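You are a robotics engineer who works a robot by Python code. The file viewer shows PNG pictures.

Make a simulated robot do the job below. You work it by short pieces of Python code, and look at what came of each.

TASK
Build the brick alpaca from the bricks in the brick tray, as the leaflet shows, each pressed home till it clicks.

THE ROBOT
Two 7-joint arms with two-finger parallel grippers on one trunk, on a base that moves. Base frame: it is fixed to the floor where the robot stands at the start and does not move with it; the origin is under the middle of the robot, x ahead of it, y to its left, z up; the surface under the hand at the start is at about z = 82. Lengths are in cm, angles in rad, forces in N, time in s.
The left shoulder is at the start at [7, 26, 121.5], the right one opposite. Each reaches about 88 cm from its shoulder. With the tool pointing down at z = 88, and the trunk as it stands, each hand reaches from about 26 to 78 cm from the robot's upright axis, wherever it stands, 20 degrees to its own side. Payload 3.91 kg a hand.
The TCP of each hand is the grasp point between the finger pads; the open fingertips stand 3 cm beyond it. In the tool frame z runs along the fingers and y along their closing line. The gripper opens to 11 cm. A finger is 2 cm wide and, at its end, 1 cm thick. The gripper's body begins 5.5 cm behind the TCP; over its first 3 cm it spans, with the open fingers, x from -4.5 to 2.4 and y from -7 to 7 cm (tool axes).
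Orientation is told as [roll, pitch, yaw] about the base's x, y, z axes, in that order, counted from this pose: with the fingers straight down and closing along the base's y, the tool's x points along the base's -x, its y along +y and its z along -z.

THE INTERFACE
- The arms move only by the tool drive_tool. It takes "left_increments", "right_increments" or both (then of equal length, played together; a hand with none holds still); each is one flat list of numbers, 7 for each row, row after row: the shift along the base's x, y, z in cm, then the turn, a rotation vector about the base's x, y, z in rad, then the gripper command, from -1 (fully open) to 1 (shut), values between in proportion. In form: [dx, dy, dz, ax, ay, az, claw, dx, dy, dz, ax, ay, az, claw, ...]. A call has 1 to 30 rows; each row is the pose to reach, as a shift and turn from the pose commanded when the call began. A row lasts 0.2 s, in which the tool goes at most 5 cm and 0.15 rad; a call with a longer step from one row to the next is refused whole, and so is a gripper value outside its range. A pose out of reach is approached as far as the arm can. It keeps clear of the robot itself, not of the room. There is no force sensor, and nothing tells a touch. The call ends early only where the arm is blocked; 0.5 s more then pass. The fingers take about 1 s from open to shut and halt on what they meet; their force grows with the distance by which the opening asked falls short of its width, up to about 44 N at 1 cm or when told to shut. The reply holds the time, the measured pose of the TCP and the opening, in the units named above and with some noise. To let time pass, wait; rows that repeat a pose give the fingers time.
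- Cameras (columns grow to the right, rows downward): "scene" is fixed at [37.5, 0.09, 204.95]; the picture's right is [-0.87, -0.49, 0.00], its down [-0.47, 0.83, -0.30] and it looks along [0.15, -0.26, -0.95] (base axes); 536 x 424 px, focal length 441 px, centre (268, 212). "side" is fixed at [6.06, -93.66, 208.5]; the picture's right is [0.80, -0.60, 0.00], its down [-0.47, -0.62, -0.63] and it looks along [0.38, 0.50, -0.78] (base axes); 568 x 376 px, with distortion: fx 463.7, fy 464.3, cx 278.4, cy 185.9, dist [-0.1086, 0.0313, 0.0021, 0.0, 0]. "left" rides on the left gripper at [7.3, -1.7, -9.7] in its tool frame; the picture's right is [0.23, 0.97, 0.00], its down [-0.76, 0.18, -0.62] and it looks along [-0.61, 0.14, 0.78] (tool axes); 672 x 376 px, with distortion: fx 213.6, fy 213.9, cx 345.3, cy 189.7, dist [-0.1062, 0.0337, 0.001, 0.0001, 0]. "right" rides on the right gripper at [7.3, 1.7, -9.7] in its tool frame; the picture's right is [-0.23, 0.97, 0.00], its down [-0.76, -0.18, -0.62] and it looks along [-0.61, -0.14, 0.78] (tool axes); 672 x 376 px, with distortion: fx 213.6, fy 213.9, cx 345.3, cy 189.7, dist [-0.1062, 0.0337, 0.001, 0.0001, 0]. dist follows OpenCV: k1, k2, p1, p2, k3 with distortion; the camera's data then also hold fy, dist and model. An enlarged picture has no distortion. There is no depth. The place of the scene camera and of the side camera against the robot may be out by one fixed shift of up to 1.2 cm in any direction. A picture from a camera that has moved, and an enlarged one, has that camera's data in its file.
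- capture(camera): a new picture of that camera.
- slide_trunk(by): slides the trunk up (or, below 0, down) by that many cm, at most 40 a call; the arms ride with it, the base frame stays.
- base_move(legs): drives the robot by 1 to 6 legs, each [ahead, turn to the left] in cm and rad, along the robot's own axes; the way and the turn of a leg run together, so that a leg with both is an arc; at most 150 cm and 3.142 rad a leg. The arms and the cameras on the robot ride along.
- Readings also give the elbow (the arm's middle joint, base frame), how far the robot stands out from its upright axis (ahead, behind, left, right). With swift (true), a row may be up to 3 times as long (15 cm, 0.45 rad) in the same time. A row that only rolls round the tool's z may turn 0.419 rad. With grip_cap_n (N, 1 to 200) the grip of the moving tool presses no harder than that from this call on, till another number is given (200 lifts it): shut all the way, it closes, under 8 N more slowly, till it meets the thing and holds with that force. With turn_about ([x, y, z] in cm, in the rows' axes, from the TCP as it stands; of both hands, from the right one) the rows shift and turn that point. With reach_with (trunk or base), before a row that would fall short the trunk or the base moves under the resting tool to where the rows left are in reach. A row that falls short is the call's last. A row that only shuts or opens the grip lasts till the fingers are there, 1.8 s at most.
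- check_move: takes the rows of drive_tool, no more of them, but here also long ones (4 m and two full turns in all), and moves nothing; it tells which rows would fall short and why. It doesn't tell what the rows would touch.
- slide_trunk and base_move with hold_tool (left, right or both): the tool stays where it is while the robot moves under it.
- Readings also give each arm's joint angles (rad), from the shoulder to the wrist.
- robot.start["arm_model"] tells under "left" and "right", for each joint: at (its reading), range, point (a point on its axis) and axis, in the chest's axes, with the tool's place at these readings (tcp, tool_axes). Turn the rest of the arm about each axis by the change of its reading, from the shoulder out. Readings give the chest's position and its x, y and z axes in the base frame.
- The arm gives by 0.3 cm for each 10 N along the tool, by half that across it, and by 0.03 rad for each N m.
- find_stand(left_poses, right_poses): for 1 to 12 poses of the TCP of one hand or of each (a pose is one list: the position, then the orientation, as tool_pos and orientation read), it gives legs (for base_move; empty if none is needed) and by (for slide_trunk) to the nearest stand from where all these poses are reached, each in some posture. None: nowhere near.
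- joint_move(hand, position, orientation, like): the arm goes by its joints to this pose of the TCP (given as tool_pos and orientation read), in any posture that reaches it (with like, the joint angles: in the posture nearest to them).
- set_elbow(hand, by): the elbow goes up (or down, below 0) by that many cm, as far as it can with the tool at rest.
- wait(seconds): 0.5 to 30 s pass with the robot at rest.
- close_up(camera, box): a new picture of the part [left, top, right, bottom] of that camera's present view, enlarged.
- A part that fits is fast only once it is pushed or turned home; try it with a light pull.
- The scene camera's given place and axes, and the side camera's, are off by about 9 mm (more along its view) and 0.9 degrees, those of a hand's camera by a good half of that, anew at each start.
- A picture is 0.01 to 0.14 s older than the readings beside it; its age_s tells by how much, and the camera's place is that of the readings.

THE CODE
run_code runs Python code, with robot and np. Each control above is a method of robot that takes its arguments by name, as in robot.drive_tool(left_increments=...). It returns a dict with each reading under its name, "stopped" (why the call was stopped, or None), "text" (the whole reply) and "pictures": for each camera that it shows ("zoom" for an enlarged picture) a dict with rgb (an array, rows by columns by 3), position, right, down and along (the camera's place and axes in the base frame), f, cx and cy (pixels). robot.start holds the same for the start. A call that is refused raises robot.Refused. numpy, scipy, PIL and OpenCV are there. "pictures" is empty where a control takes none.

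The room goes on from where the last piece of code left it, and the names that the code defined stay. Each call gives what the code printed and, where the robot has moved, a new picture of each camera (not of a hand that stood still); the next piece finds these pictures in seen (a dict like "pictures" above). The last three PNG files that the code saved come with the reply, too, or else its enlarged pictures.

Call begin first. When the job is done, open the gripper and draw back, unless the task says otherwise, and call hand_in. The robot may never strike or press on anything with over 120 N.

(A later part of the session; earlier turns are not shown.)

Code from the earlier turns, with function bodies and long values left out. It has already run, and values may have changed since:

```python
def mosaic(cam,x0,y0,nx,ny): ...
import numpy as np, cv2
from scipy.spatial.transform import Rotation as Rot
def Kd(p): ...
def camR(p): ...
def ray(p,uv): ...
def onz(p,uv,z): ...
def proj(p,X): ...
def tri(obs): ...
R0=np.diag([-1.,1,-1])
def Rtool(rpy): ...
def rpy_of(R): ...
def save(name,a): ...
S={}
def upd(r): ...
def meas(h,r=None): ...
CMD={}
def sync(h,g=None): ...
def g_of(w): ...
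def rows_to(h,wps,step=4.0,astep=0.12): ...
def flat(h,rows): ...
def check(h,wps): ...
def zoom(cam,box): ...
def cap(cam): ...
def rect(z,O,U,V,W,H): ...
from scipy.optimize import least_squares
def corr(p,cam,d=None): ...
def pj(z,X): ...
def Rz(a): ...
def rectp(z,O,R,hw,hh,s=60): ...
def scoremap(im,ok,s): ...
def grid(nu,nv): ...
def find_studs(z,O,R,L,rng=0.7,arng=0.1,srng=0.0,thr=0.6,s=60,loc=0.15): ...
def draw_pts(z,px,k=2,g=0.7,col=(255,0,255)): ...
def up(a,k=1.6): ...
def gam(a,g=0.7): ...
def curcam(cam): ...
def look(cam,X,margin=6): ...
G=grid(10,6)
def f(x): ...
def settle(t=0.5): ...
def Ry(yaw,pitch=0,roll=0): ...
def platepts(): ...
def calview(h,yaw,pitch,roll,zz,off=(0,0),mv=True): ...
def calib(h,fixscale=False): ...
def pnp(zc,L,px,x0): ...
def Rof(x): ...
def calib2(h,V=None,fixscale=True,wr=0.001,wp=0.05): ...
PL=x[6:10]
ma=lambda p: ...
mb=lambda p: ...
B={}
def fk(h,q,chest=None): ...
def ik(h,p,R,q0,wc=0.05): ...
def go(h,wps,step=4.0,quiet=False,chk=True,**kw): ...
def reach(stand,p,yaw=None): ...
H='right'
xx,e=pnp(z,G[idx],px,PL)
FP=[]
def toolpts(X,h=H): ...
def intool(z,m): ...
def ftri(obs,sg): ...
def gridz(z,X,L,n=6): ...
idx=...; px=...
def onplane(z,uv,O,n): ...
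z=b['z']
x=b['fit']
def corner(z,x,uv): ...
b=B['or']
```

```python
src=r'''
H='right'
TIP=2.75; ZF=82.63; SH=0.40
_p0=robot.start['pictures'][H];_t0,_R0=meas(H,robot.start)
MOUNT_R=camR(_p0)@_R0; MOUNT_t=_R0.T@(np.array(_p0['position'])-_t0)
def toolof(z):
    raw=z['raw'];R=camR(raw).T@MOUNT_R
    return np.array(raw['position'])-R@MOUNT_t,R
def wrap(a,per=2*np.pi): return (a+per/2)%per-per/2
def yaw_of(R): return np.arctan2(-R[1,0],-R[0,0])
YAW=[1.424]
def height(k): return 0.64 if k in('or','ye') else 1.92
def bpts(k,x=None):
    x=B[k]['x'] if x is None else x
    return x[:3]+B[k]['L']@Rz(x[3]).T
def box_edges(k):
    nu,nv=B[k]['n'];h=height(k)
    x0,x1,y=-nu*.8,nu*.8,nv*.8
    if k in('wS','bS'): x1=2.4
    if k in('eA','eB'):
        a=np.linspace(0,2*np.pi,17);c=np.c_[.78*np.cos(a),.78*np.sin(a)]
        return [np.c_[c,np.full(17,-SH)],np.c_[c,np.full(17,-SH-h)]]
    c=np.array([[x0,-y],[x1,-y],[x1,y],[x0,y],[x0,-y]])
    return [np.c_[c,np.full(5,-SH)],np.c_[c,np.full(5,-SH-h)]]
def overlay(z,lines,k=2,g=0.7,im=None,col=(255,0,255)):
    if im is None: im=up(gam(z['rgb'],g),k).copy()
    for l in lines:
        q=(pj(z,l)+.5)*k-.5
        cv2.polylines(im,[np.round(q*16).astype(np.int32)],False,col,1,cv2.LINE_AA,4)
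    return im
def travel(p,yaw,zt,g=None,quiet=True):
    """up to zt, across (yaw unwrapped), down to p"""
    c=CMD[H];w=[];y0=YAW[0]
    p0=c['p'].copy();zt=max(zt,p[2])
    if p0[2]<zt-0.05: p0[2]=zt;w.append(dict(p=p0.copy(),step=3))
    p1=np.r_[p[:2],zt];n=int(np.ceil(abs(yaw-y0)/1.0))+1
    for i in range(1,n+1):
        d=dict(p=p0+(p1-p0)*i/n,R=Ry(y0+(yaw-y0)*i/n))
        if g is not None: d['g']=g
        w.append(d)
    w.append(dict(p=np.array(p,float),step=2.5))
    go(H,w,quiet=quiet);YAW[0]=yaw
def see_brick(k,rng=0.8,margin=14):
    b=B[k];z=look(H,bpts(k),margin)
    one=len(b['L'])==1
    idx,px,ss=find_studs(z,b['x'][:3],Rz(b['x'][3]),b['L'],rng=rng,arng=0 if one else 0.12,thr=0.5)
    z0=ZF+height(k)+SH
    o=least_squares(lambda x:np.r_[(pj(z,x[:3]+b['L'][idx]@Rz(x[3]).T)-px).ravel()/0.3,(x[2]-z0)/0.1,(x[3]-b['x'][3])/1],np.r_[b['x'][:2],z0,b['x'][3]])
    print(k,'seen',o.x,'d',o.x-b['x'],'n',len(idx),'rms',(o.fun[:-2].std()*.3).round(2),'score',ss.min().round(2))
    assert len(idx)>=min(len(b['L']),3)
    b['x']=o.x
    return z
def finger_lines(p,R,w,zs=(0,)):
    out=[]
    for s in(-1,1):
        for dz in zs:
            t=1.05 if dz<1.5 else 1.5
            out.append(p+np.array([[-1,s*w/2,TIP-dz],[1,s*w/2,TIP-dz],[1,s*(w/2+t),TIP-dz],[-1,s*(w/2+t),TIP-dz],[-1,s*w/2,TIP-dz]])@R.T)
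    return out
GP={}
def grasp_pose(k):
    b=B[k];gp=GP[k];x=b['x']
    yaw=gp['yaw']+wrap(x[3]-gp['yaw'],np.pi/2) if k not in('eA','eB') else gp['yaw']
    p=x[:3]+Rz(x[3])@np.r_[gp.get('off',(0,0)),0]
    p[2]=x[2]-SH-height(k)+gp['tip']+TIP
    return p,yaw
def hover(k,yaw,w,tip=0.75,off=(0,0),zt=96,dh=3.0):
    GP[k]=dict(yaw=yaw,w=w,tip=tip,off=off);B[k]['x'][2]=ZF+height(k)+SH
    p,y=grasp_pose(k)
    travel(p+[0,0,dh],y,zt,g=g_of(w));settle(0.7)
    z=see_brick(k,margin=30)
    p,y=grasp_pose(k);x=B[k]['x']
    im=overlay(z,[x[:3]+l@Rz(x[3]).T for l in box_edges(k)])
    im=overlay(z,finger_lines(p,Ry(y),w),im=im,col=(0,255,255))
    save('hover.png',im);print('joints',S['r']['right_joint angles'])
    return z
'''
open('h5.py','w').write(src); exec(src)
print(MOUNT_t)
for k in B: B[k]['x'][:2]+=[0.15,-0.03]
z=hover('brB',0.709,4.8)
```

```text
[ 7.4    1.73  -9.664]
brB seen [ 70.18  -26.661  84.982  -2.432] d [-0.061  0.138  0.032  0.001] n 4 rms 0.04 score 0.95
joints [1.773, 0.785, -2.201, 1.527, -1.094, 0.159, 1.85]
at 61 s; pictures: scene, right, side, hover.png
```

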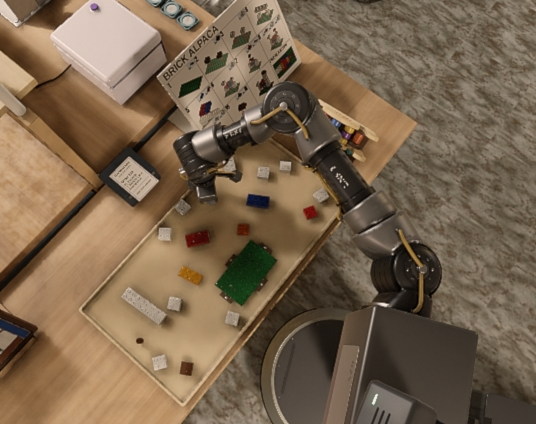

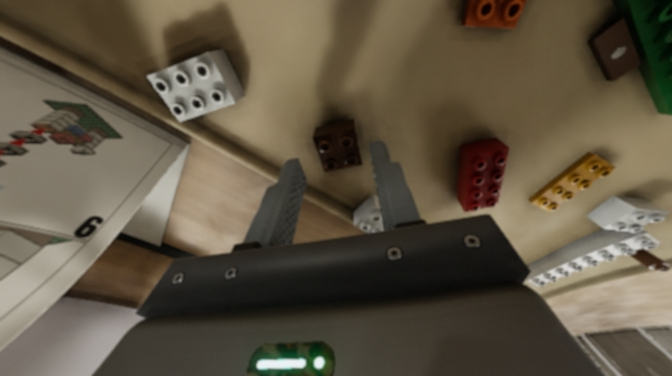

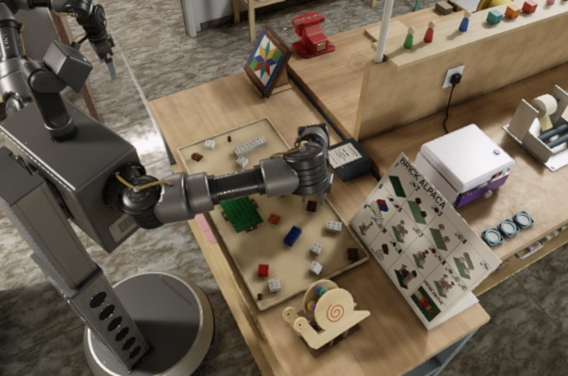

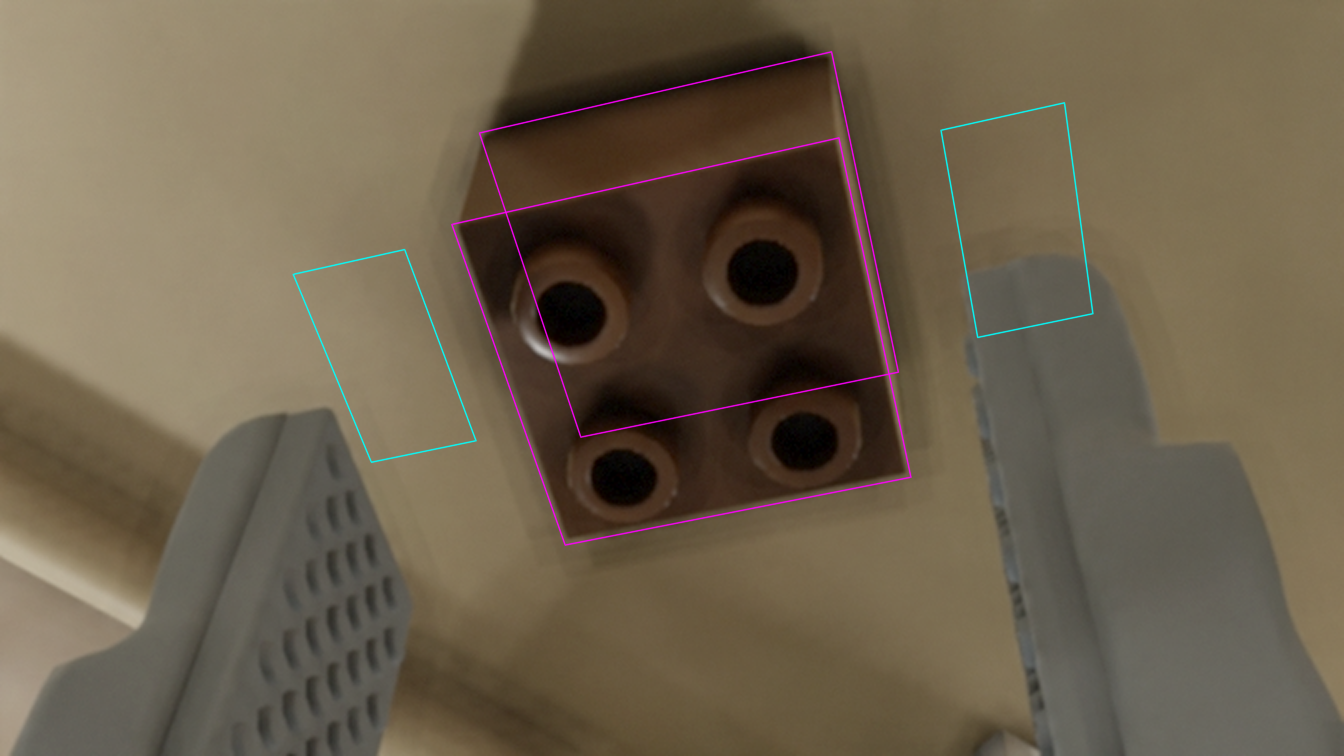

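```python
src=r'''
HELD={}
def inhand(k,rng=0.4,pic=True,wt=0.02):
    z=look(H,toolpts([HELD['t']+HELD['R']@l for l in B[k]['L']]),16)
    tp,tR=toolof(z);O=tp+tR@HELD['t'];R=tR@HELD['R'];L=B[k]['L']
    idx,px,ss=find_studs(z,O,R,L,rng=rng,arng=0.06 if len(L)>1 else 0,thr=0.6)
    assert len(idx)>=min(len(L),3),(idx,ss)
    def f(x):
        return np.r_[(pj(z,O+x[:3]+L[idx]@(Rot.from_rotvec(x[3:]).as_matrix()@R).T)-px).ravel()/0.3,x[2]/0.1,x[3]/wt,x[4]/wt,x[5]/0.3]
    o=least_squares(f,np.zeros(6));O2=O+o.x[:3];R2=Rot.from_rotvec(o.x[3:]).as_matrix()@R
    HELD['t']=tR.T@(O2-tp);HELD['R']=tR.T@R2
    print(' inhand t',HELD['t'],'up',HELD['R'][:2,2],'yaw',round(wrap(np.arctan2(HELD['R'][1,0],HELD['R'][0,0]),np.pi/2),3),'d',o.x[:3],'n',len(idx),'rms',(o.fun[:-4].std()*.3).round(2),'sc',ss.min().round(2),'w',S['r']['right_width'])
    if pic: save('inhand.png',overlay(z,[O2+l@R2.T for l in box_edges(k)]))
    return z
def grab(k,lift=3.0,cap=200,fine=True):
    p,y=grasp_pose(k)
    go(H,[dict(p=p+[0,0,0.6],R=Ry(y),step=1.5),dict(p=p,step=0.4)],quiet=True);YAW[0]=y;settle(0.5)
    z=see_brick(k,rng=0.4)
    if fine:
        p,y=grasp_pose(k);tp,tR=toolof(z);e=p-tp
        print(' grasp err',e,round(wrap(y-yaw_of(tR)),3))
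        if np.abs(e).max()>0.05:
            go(H,dict(p=CMD[H]['p']+e,R=Ry(y)),quiet=True);settle(0.5);YAW[0]=y
            z=see_brick(k,rng=0.4)
    tp,tR=toolof(z);x=B[k]['x']
    HELD.update(k=k,t=tR.T@(x[:3]-tp),R=tR.T@Rz(x[3]))
    print(' before grip t',HELD['t'])
    go(H,dict(g=1),quiet=True,grip_cap_n=cap);settle(0.5)
    go(H,[dict(p=CMD[H]['p']+[0,0,0.6],step=0.3),dict(p=CMD[H]['p']+[0,0,lift],step=1.5)],quiet=True);settle(0.5)
    inhand(k)
'''
open('h6.py','w').write(src); exec(src)
grab('brB')
```

```text
brB seen [ 70.166 -26.628  84.883  -2.432] d [-0.014  0.033 -0.099  0.   ] n 4 rms 0.21 score 0.9
 grasp err [-0.085 -0.145  0.057] -0.001
brB seen [ 70.32  -26.675  84.872  -2.431] d [ 0.154 -0.047 -0.011  0.001] n 4 rms 0.15 score 0.91
 before grip t [-0.068  0.016  1.226]
 inhand t [-0.07   0.027  1.237] up [ 0.019 -0.011] yaw -0.001 d [-0.006  0.01  -0.011] n 4 rms 0.1 sc 0.92 w 3.02
at 67 s; pictures: scene, right, side, inhand.png
```

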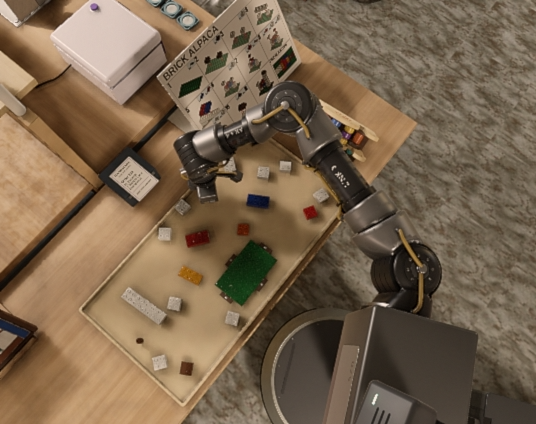

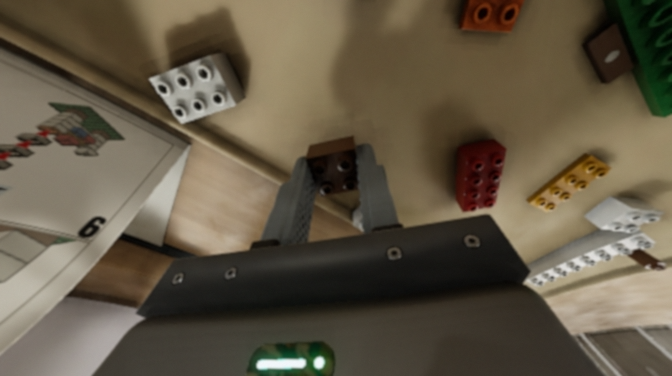

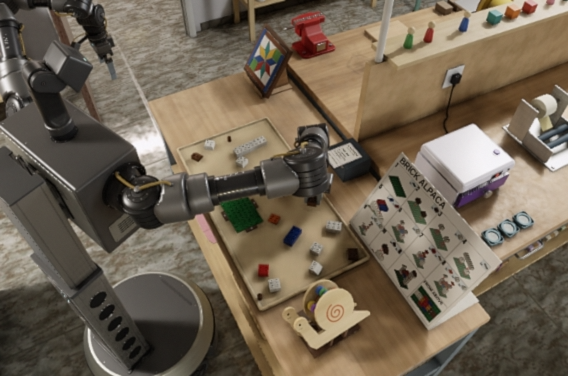

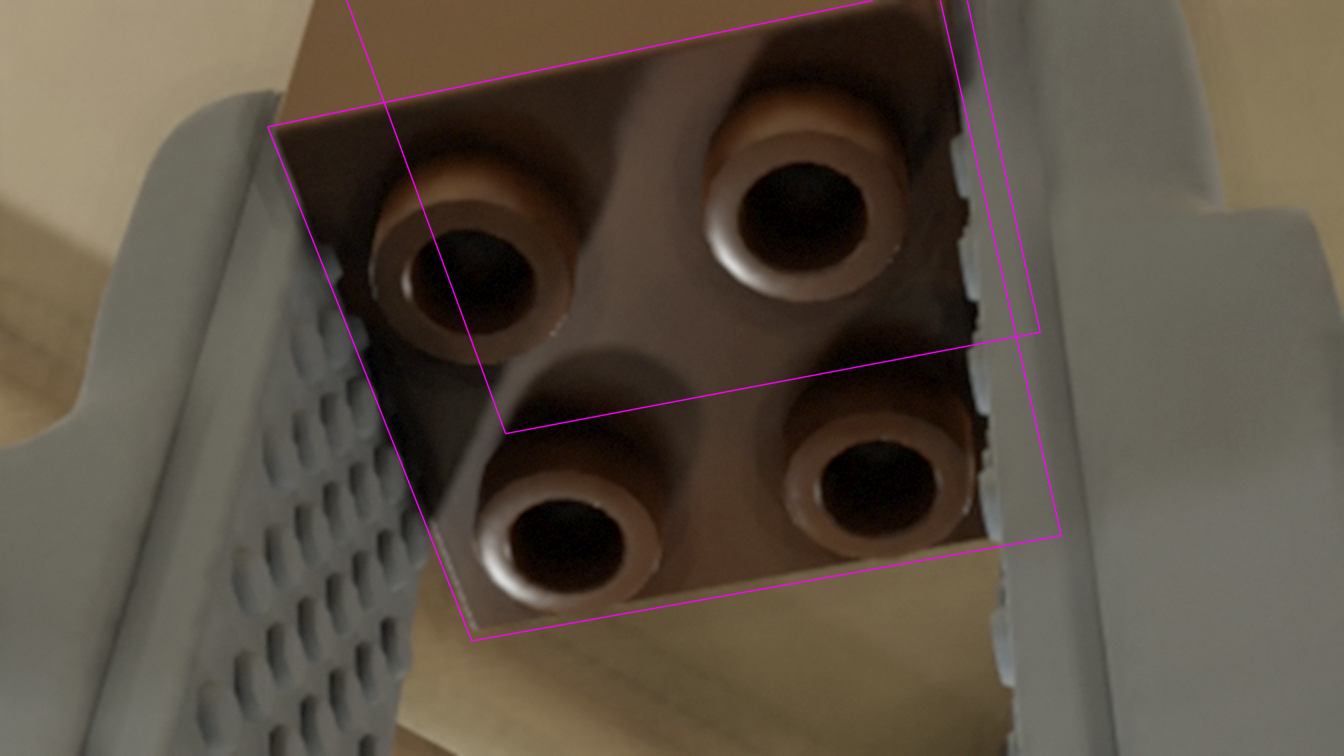

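```python
src=r'''
PLV={'x':np.r_[PL,0,0]}
def see_plate(pic=False):
    x0=PLV['x'];X=x0[:3]+G@Rof(x0).T
    uv=proj(curcam(H),X);vis=(uv[:,1]>6)&(uv[:,1]<235)&(uv[:,0]>6)&(uv[:,0]<666)
    z=look(H,X[vis],8)
    idx,px,ss=find_studs(z,x0[:3],Rof(x0),G,rng=0.55,arng=0.012,srng=0.012,thr=0.85)
    # keep green rings only
    keep=[];a=np.linspace(0,2*np.pi,16,endpoint=False);ring=np.c_[np.cos(a),np.sin(a),0*a]*0.40
    for i,p in zip(idx,px):
        q=np.round(pj(z,X[i]+ring)-pj(z,X[i])+p).astype(int)
        c=z['rgb'][np.clip(q[:,1],0,z['rgb'].shape[0]-1),np.clip(q[:,0],0,z['rgb'].shape[1]-1)].astype(float)
        keep.append(((c[:,1]>1.15*c[:,0])&(c[:,1]>1.05*c[:,2])).mean()>0.8)
    idx,px=idx[keep],px[keep]
    for it in range(3):
        x,e=pnp(z,G[idx],px,x0);r=np.linalg.norm(pj(z,x[:3]+G[idx]@Rof(x).T)-px,axis=1)
        k=r<max(0.35,2.5*np.median(r));idx,px=idx[k],px[k]
    x,e=pnp(z,G[idx],px,x0)
    assert len(idx)>=8 and e<0.4,(len(idx),e)
    PLV.update(x=x,n=len(idx),e=e,z=z)
    if pic: save('plate.png',draw_pts(z,px))
    return z,x
TG={}
def target(a,b,h,rot,per):
    TG.update(p=np.array([a,b,h],float),rot=rot,per=per)
def tool_for(dz):
    x=PLV['x'];Rm=Rof(x);P=x[:3]+Rm@(TG['p']+[0,0,dz])
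    return P,Rm
def state(verbose=True):
    """held brick in the model frame, less its target"""
    z,x=see_plate();tp,tR=toolof(z);Rm=Rof(x)
    e=Rm.T@(tp+tR@HELD['t']-x[:3])-TG['p'];Rb=Rm.T@tR@HELD['R']
    ey=wrap(np.arctan2(Rb[1,0],Rb[0,0])-TG['rot'],TG['per']) if TG['per'] else wrap(yaw_of(Rm.T@tR)-TG['rot'],np.pi/2)
    tz=-(Rm.T@tR)[:2,2]
    if verbose: print(f" brick-target mm {e*10} yaw {ey*1000:.0f} tooltilt {(tz*1000).round(0)} | n {PLV['n']} rms {PLV['e']:.2f} | read-cmd mm {(tp-CMD[H]['p'])*10}")
    return e,ey,tz,Rm
def carry(yaw,zt,dz=1.5):
    P,Rm=tool_for(dz)
    if TG['per']:
        Rb=Ry(yaw)@HELD['R'];yaw-=wrap(np.arctan2(Rb[1,0],Rb[0,0])-TG['rot']-PLV['x'][3],TG['per'])
    travel(P-Ry(yaw)@HELD['t'],yaw,zt);settle(0.7)
def align(dz,tol=0.025,n=5,gain=0.85):
    for i in range(n+1):
        e,ey,tz,Rm=state()
        d=e-[0,0,dz]
        if (np.abs(d[:2]).max()<tol and abs(d[2])<0.08 and abs(ey)<0.005) or i==n: return e
        c=CMD[H];D=Rz(-ey) if abs(ey)>0.002 else np.eye(3)
        piv=c['R']@HELD['t']
        go(H,dict(p=c['p']-Rm@(d*[gain,gain,1])+piv-D@piv,R=D@c['R'],step=1.0),quiet=True);settle(0.5)
        YAW[0]+=np.arctan2(D[1,0],D[0,0])
'''
open('h7.py','w').write(src); exec(src)
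HELD['R']=R0.T@Rz(np.arctan2((R0@HELD['R'])[1,0],(R0@HELD['R'])[0,0]))
target(4.8,0,1.92,0,np.pi/2)
carry(1.424,92)
inhand('brB',wt=0.003)
align(0.7)
see_plate(True);
```

```text
inhand t [-0.056  0.023  1.232] up [ 0.006 -0.   ] yaw 0.006 d [ 0.002 -0.015  0.005] n 4 rms 0.3 sc 0.9 w 3.02
 brick-target mm [ 0.794 -0.132 14.373] yaw -8 tooltilt [3. 3.] | n 33 rms 0.16 | read-cmd mm [ 1.659  1.259 -0.718]
 brick-target mm [0.271 0.257 6.662] yaw 0 tooltilt [4. 3.] | n 30 rms 0.13 | read-cmd mm [ 0.602  0.85  -1.969]
 brick-target mm [-0.271 -0.549  7.34 ] yaw 0 tooltilt [5. 3.] | n 29 rms 0.11 | read-cmd mm [ 0.958  1.144 -1.843]
 brick-target mm [0.636 0.05  7.197] yaw 0 tooltilt [4. 4.] | n 29 rms 0.12 | read-cmd mm [ 1.197  1.042 -0.077]
 brick-target mm [0.614 0.03  7.221] yaw 1 tooltilt [4. 3.] | n 29 rms 0.12 | read-cmd mm [1.24  1.569 0.215]
 brick-target mm [-0.681  0.158  7.112] yaw 1 tooltilt [3. 3.] | n 31 rms 0.14 | read-cmd mm [-0.04   2.772  1.363]
at 75 s; pictures: scene, right, side, inhand.png, plate.png
```

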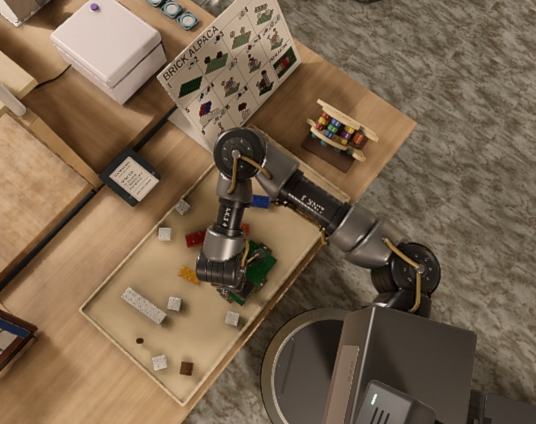

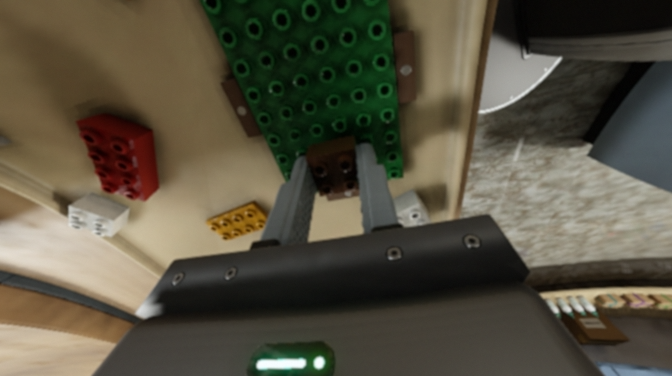

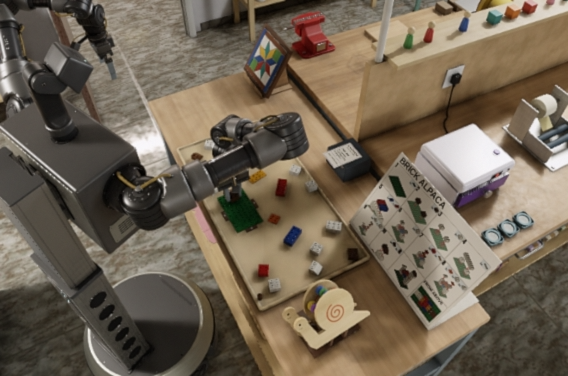

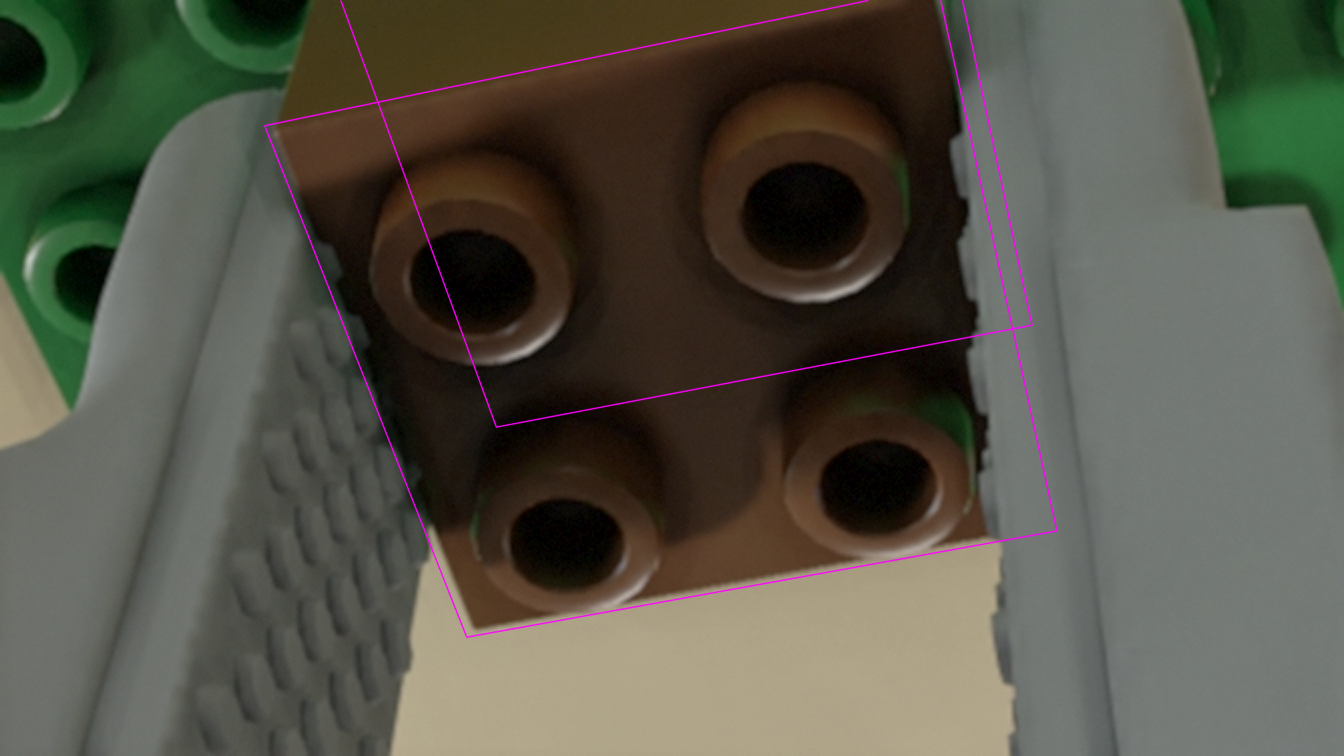

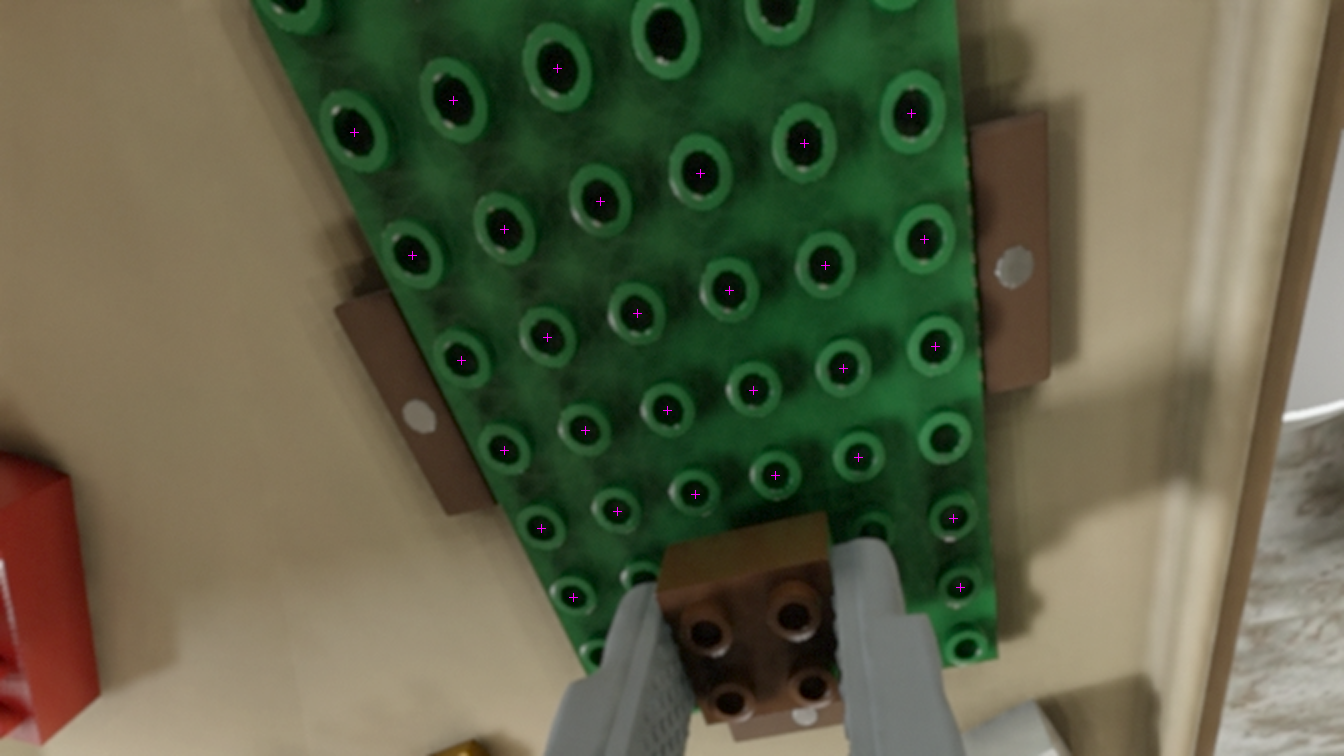

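```python
for i in range(3):
    settle(1.0);state();print(S['r']['chest position'],S['r']['right_elbow'],S['r']['right_joint angles'])
for i in range(3):
    go(H,dict(hold=2),quiet=True);state();print(S['r']['chest position'],S['r']['right_elbow'],S['r']['right_joint angles'])
```

```text
brick-target mm [-0.64   0.133  7.161] yaw 1 tooltilt [3. 3.] | n 30 rms 0.15 | read-cmd mm [-0.035  2.775  1.366]
[6.91, 0.02, 121.41] [57.95, -28.12, 124.49] [1.71, 0.447, -2.098, 2.18, -1.11, -0.155, 2.056]
 brick-target mm [-0.624  0.141  7.096] yaw 0 tooltilt [4. 4.] | n 29 rms 0.13 | read-cmd mm [-0.035  2.775  1.366]
[6.91, 0.02, 121.41] [57.95, -28.12, 124.49] [1.71, 0.447, -2.098, 2.18, -1.11, -0.155, 2.056]
 brick-target mm [-0.643  0.13   7.156] yaw 1 tooltilt [3. 3.] | n 30 rms 0.15 | read-cmd mm [-0.032  2.781  1.372]
[6.91, 0.02, 121.41] [57.95, -28.12, 124.49] [1.71, 0.447, -2.098, 2.18, -1.11, -0.155, 2.056]
 brick-target mm [-0.652  0.14   7.16 ] yaw 1 tooltilt [3. 3.] | n 30 rms 0.14 | read-cmd mm [-0.039  2.78   1.368]
[6.91, 0.02, 121.41] [57.95, -28.12, 124.49] [1.71, 0.447, -2.098, 2.18, -1.11, -0.155, 2.056]
 brick-target mm [-0.661  0.147  7.168] yaw 1 tooltilt [3. 3.] | n 30 rms 0.15 | read-cmd mm [-0.041  2.776  1.365]
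[6.91, 0.02, 121.41] [57.95, -28.12, 124.49] [1.71, 0.447, -2.098, 2.18, -1.11, -0.155, 2.056]
 brick-target mm [-0.657  0.148  7.175] yaw 1 tooltilt [3. 3.] | n 30 rms 0.15 | read-cmd mm [-0.039  2.78   1.368]
[6.91, 0.02, 121.41] [57.95, -28.12, 124.49] [1.71, 0.447, -2.098, 2.18, -1.11, -0.155, 2.056]
at 80 s; pictures: scene, side, 204_zoom.png, 207_zoom.png, 210_zoom.png
```

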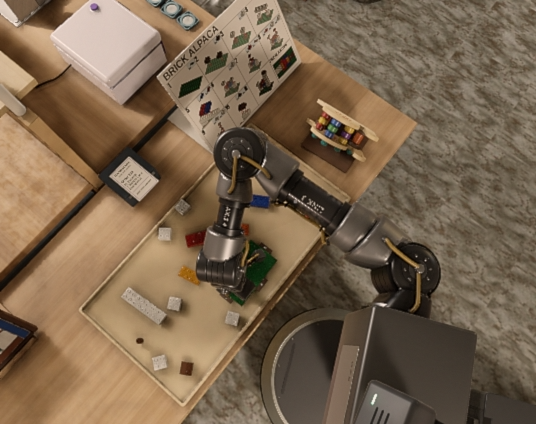

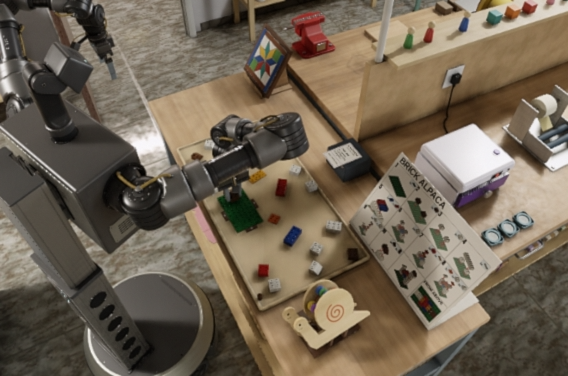

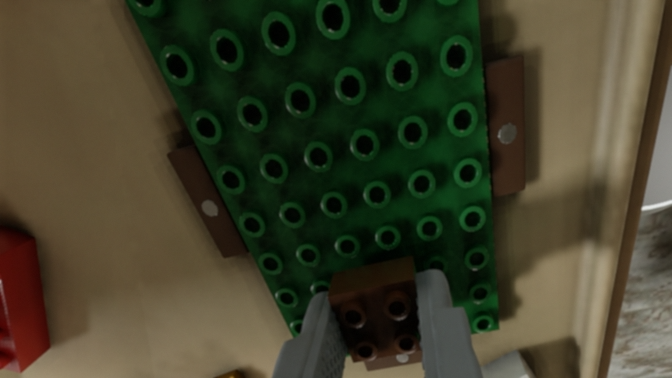

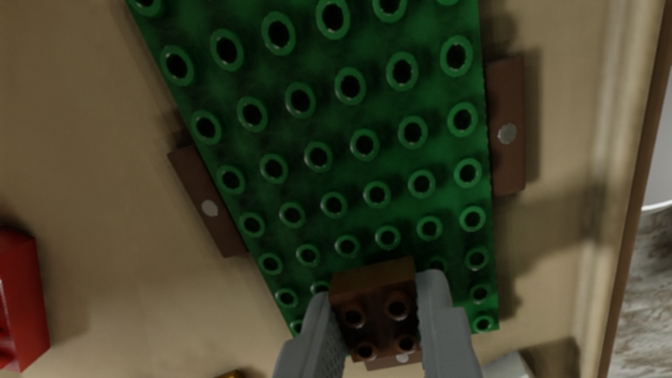

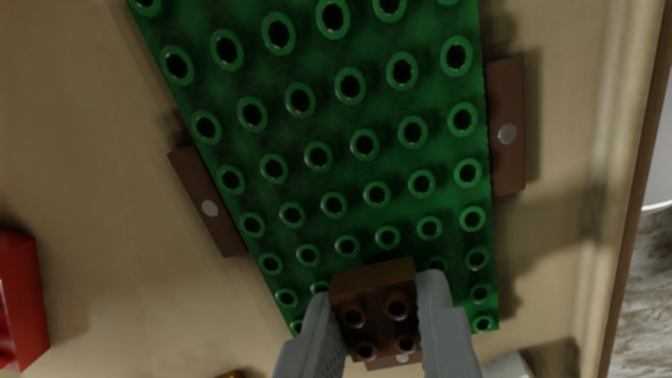

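```python
def nudge(d,step=0.3,t=0.5):
    go(H,dict(p=CMD[H]['p']+Rof(PLV['x'])@np.array(d,float),step=step),quiet=True)
    if t: settle(t)
e=state()[0]
for i in range(4):
    nudge([-0.5*e[0],-0.5*e[1],-0.2] if e[2]>0.4 else [0,0,-0.2]);e=state()[0]
inhand('brB',wt=0.003);
```

```text
brick-target mm [-0.655  0.148  7.171] yaw 1 tooltilt [3. 3.] | n 30 rms 0.15 | read-cmd mm [-0.039  2.78   1.368]
 brick-target mm [-0.558  0.043  5.009] yaw 1 tooltilt [3. 4.] | n 31 rms 0.14 | read-cmd mm [ 0.886  1.61  -0.053]
 brick-target mm [0.136 0.017 3.181] yaw 0 tooltilt [3. 3.] | n 31 rms 0.15 | read-cmd mm [0.05  0.196 0.228]
 brick-target mm [0.163 0.07  2.803] yaw -0 tooltilt [2. 4.] | n 31 rms 0.16 | read-cmd mm [0.039 0.223 1.806]
 brick-target mm [0.171 0.066 2.299] yaw -0 tooltilt [3. 5.] | n 31 rms 0.16 | read-cmd mm [1.046 0.928 3.187]
 inhand t [-0.073  0.016  1.26 ] up [0.01  0.001] yaw 0.006 d [ 0.01   0.016 -0.028] n 4 rms 0.24 sc 0.89 w 3.02
at 84 s; pictures: scene, right, side, inhand.png
```

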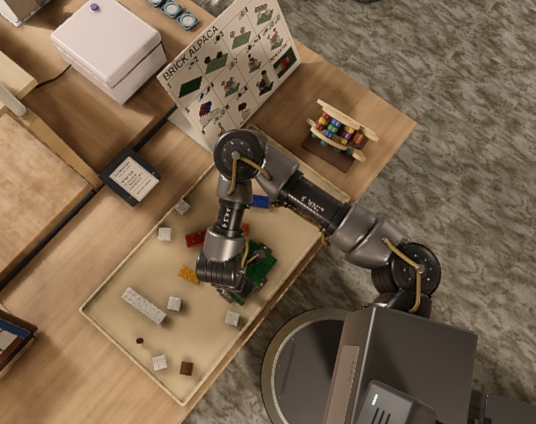

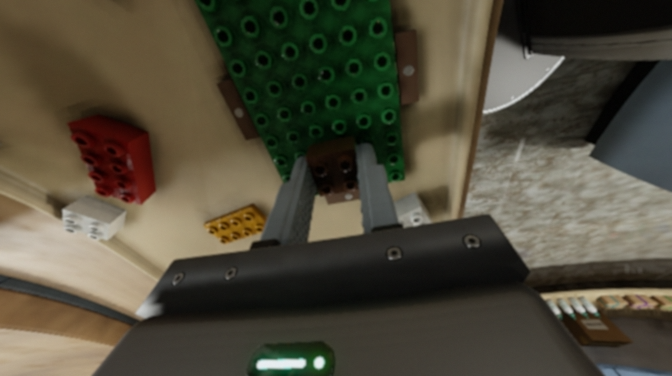

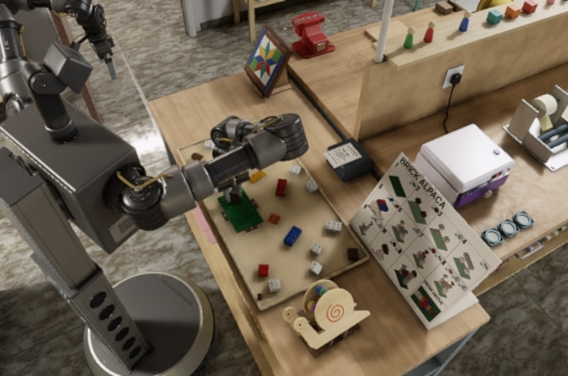

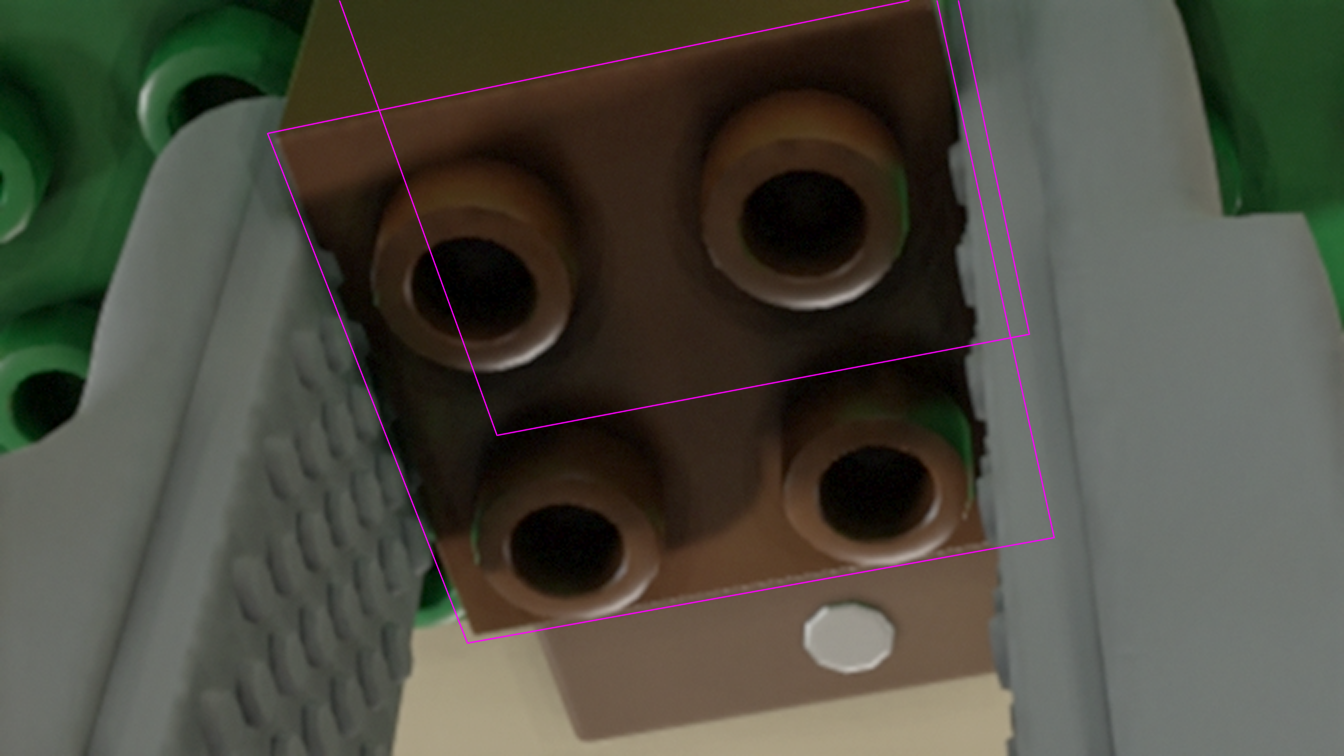

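```python
for i in range(6):
    nudge([0,0,-0.2]);inhand('brB',wt=0.003);e=state()[0]
    if e[2]<0.03: break
see_plate(True);
```

```text
inhand t [-0.077  0.015  1.266] up [0.012 0.001] yaw 0.006 d [ 0.002  0.004 -0.006] n 4 rms 0.19 sc 0.89 w 3.02
 brick-target mm [ 0.397 -0.016 -0.263] yaw -1 tooltilt [3. 4.] | n 30 rms 0.16 | read-cmd mm [0.674 1.46  3.284]
at 85 s; pictures: scene, side, inhand.png, plate.png
```

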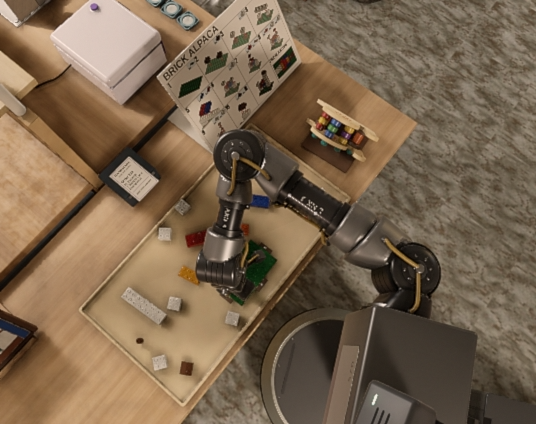

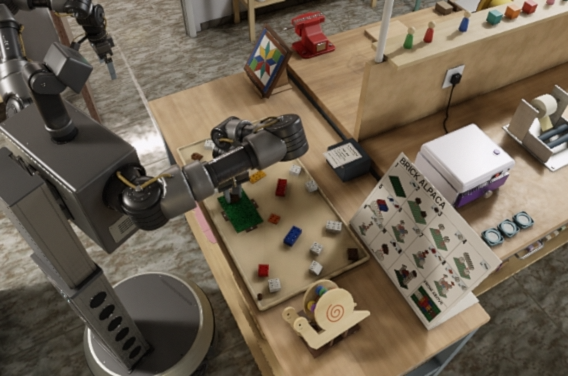

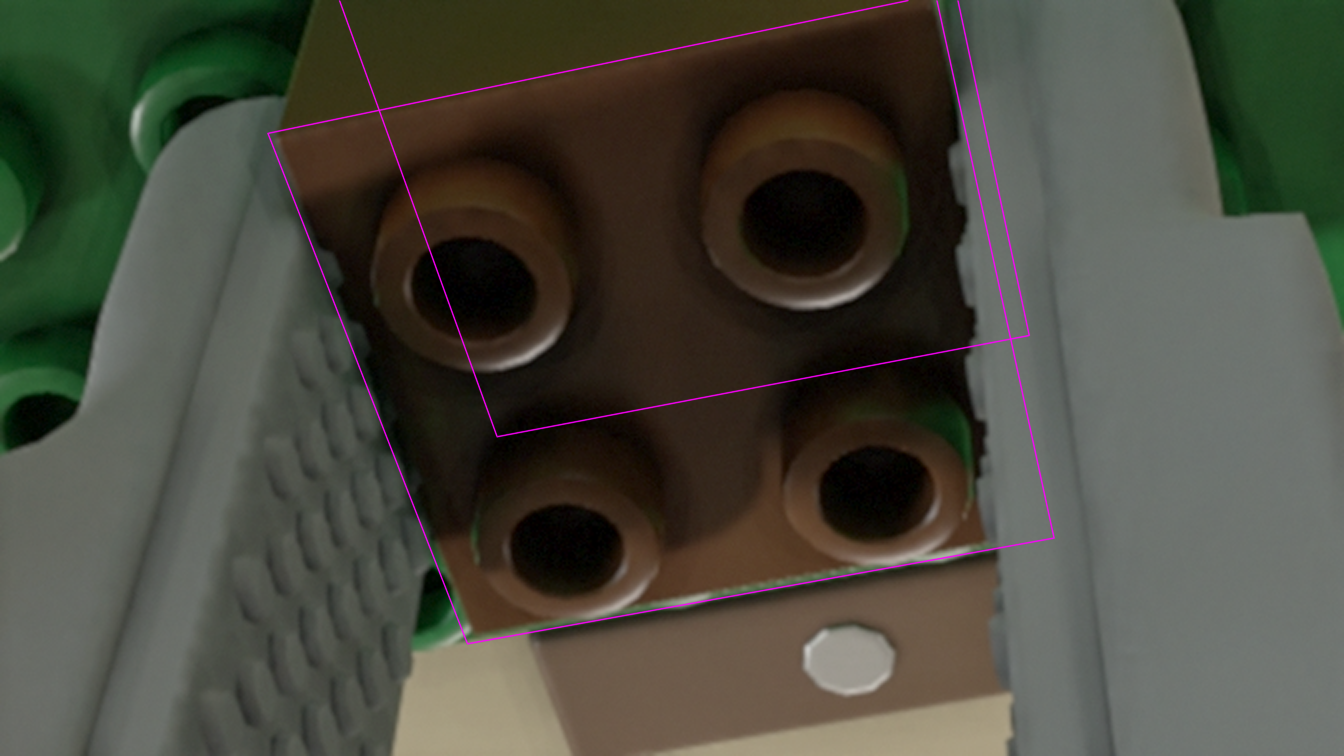

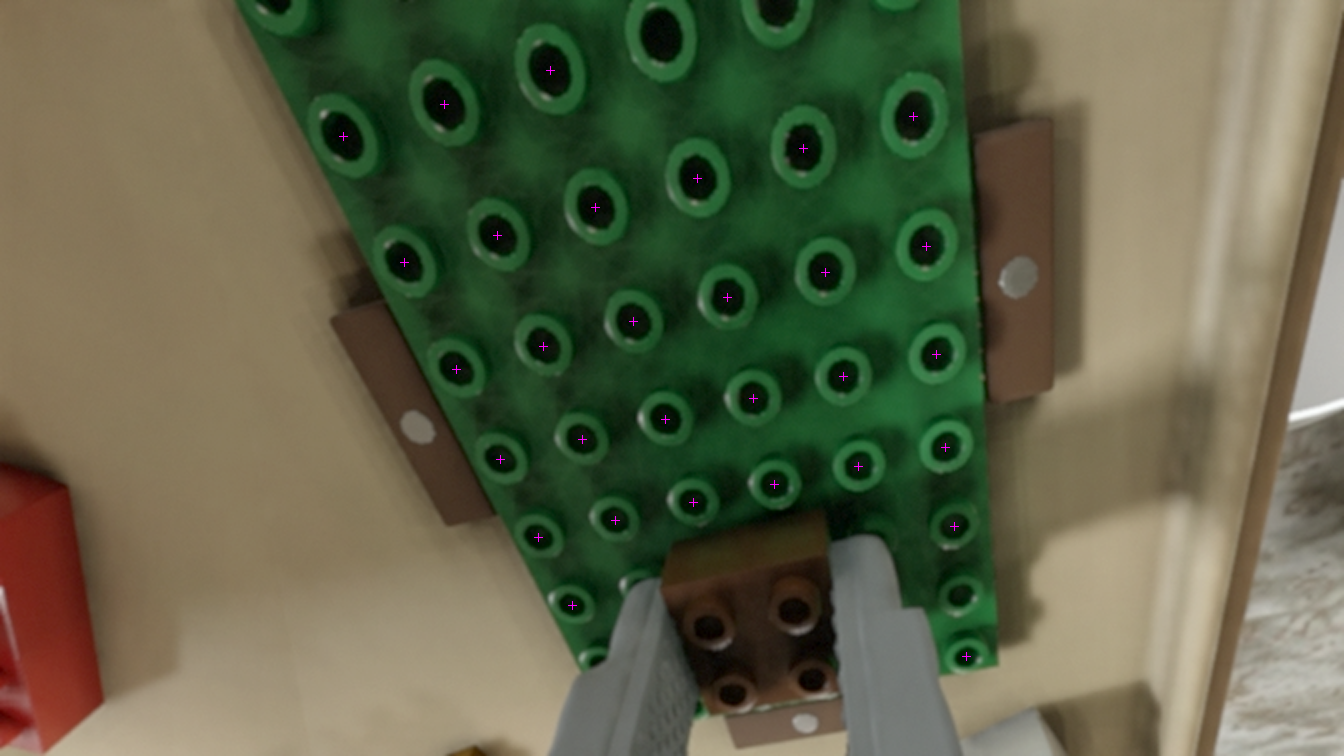

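```python
nudge([0,0,-0.4]);inhand('brB',wt=0.003,pic=False);state()
nudge([0,0,0.7]);inhand('brB',wt=0.003,pic=False);state()
nudge([0,0,0.15]);inhand('brB',wt=0.003,pic=False);state()
nudge([0,0,-0.6]);state()
nudge([0,0,0.45]);state()
go(H,dict(g=g_of(4.6)),quiet=True);settle(0.5)
go(H,[dict(p=CMD[H]['p']+[0,0,2],step=0.7),dict(p=CMD[H]['p']+[0,0,4],step=2)]);settle(0.5)
src=r'''
DONE={}
def verify(k,pic=True):
    """where the placed brick's studs are in the model frame, less the plan"""
    p,rot=DONE[k];zp,x=see_plate();Rm=Rof(x);L=B[k]['L']
    O=x[:3]+Rm@p;R=Rm@Rz(rot)
    z=look(H,np.vstack([O+l@R.T for l in box_edges(k)]),8)
    for q in ['position','right','down','along']: z[q]=zp[q]
    idx,px,ss=find_studs(z,O,R,L,rng=0.4,arng=0.04 if len(L)>1 else 0,thr=0.6)
    if len(idx)>=2:
        o=least_squares(lambda d:(pj(z,O+Rm@d[:3]+L[idx]@(R@Rz(d[3])).T)-px).ravel(),np.zeros(4))
        print('VERIFY',k,'free mm',o.x[:3]*10,'yaw',round(o.x[3]*1000),'n',len(idx),'rms',o.fun.std().round(2))
    if len(idx)>=1:
        o=least_squares(lambda d:(pj(z,O+Rm@[0,0,d[0]]+L[idx]@R.T)-px).ravel(),np.zeros(1))
        print('   height only mm',o.x*10,'rms',o.fun.std().round(2))
    if pic: save('verify.png',overlay(z,[O+l@R.T for l in box_edges(k)]))
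'''
open('h8.py','w').write(src); exec(src)
DONE['brB']=(TG['p'].copy(),0);verify('brB')
```

```text
inhand t [-0.082  0.013  1.273] up [0.014 0.002] yaw 0.007 d [ 0.002  0.004 -0.007] n 4 rms 0.17 sc 0.89 w 3.02
 brick-target mm [ 0.447  0.024 -0.755] yaw -1 tooltilt [3. 5.] | n 30 rms 0.15 | read-cmd mm [0.627 1.56  6.841]
 inhand t [-0.085  0.012  1.278] up [0.016 0.002] yaw 0.007 d [ 0.002  0.003 -0.005] n 4 rms 0.16 sc 0.89 w 3.02
 brick-target mm [ 0.486 -0.001 -0.75 ] yaw -1 tooltilt [3. 5.] | n 30 rms 0.15 | read-cmd mm [ 0.761  1.54  -0.077]
 inhand t [-0.086  0.012  1.279] up [0.016 0.002] yaw 0.007 d [ 0.     0.001 -0.001] n 4 rms 0.14 sc 0.89 w 3.02
 brick-target mm [ 0.501 -0.013 -0.837] yaw -2 tooltilt [4. 5.] | n 30 rms 0.14 | read-cmd mm [ 0.924  1.626 -0.756]
 brick-target mm [ 0.522 -0.025 -0.909] yaw -2 tooltilt [5. 6.] | n 29 rms 0.13 | read-cmd mm [0.865 1.685 4.342]
 brick-target mm [ 0.49  -0.009 -0.794] yaw -2 tooltilt [3. 5.] | n 30 rms 0.15 | read-cmd mm [ 1.004  1.832 -0.164]
right t 93.2 pos [51.27 -8.33 90.83] err [ 0.228  0.009 -0.044] rerr(mrad) [ 1. -2.  0.] w 4.63
VERIFY brB free mm [0.009 0.05  0.048] yaw 1 n 4 rms 0.25
   height only mm [0.037] rms 0.3
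at 94 s; pictures: scene, right, side, verify.png
```

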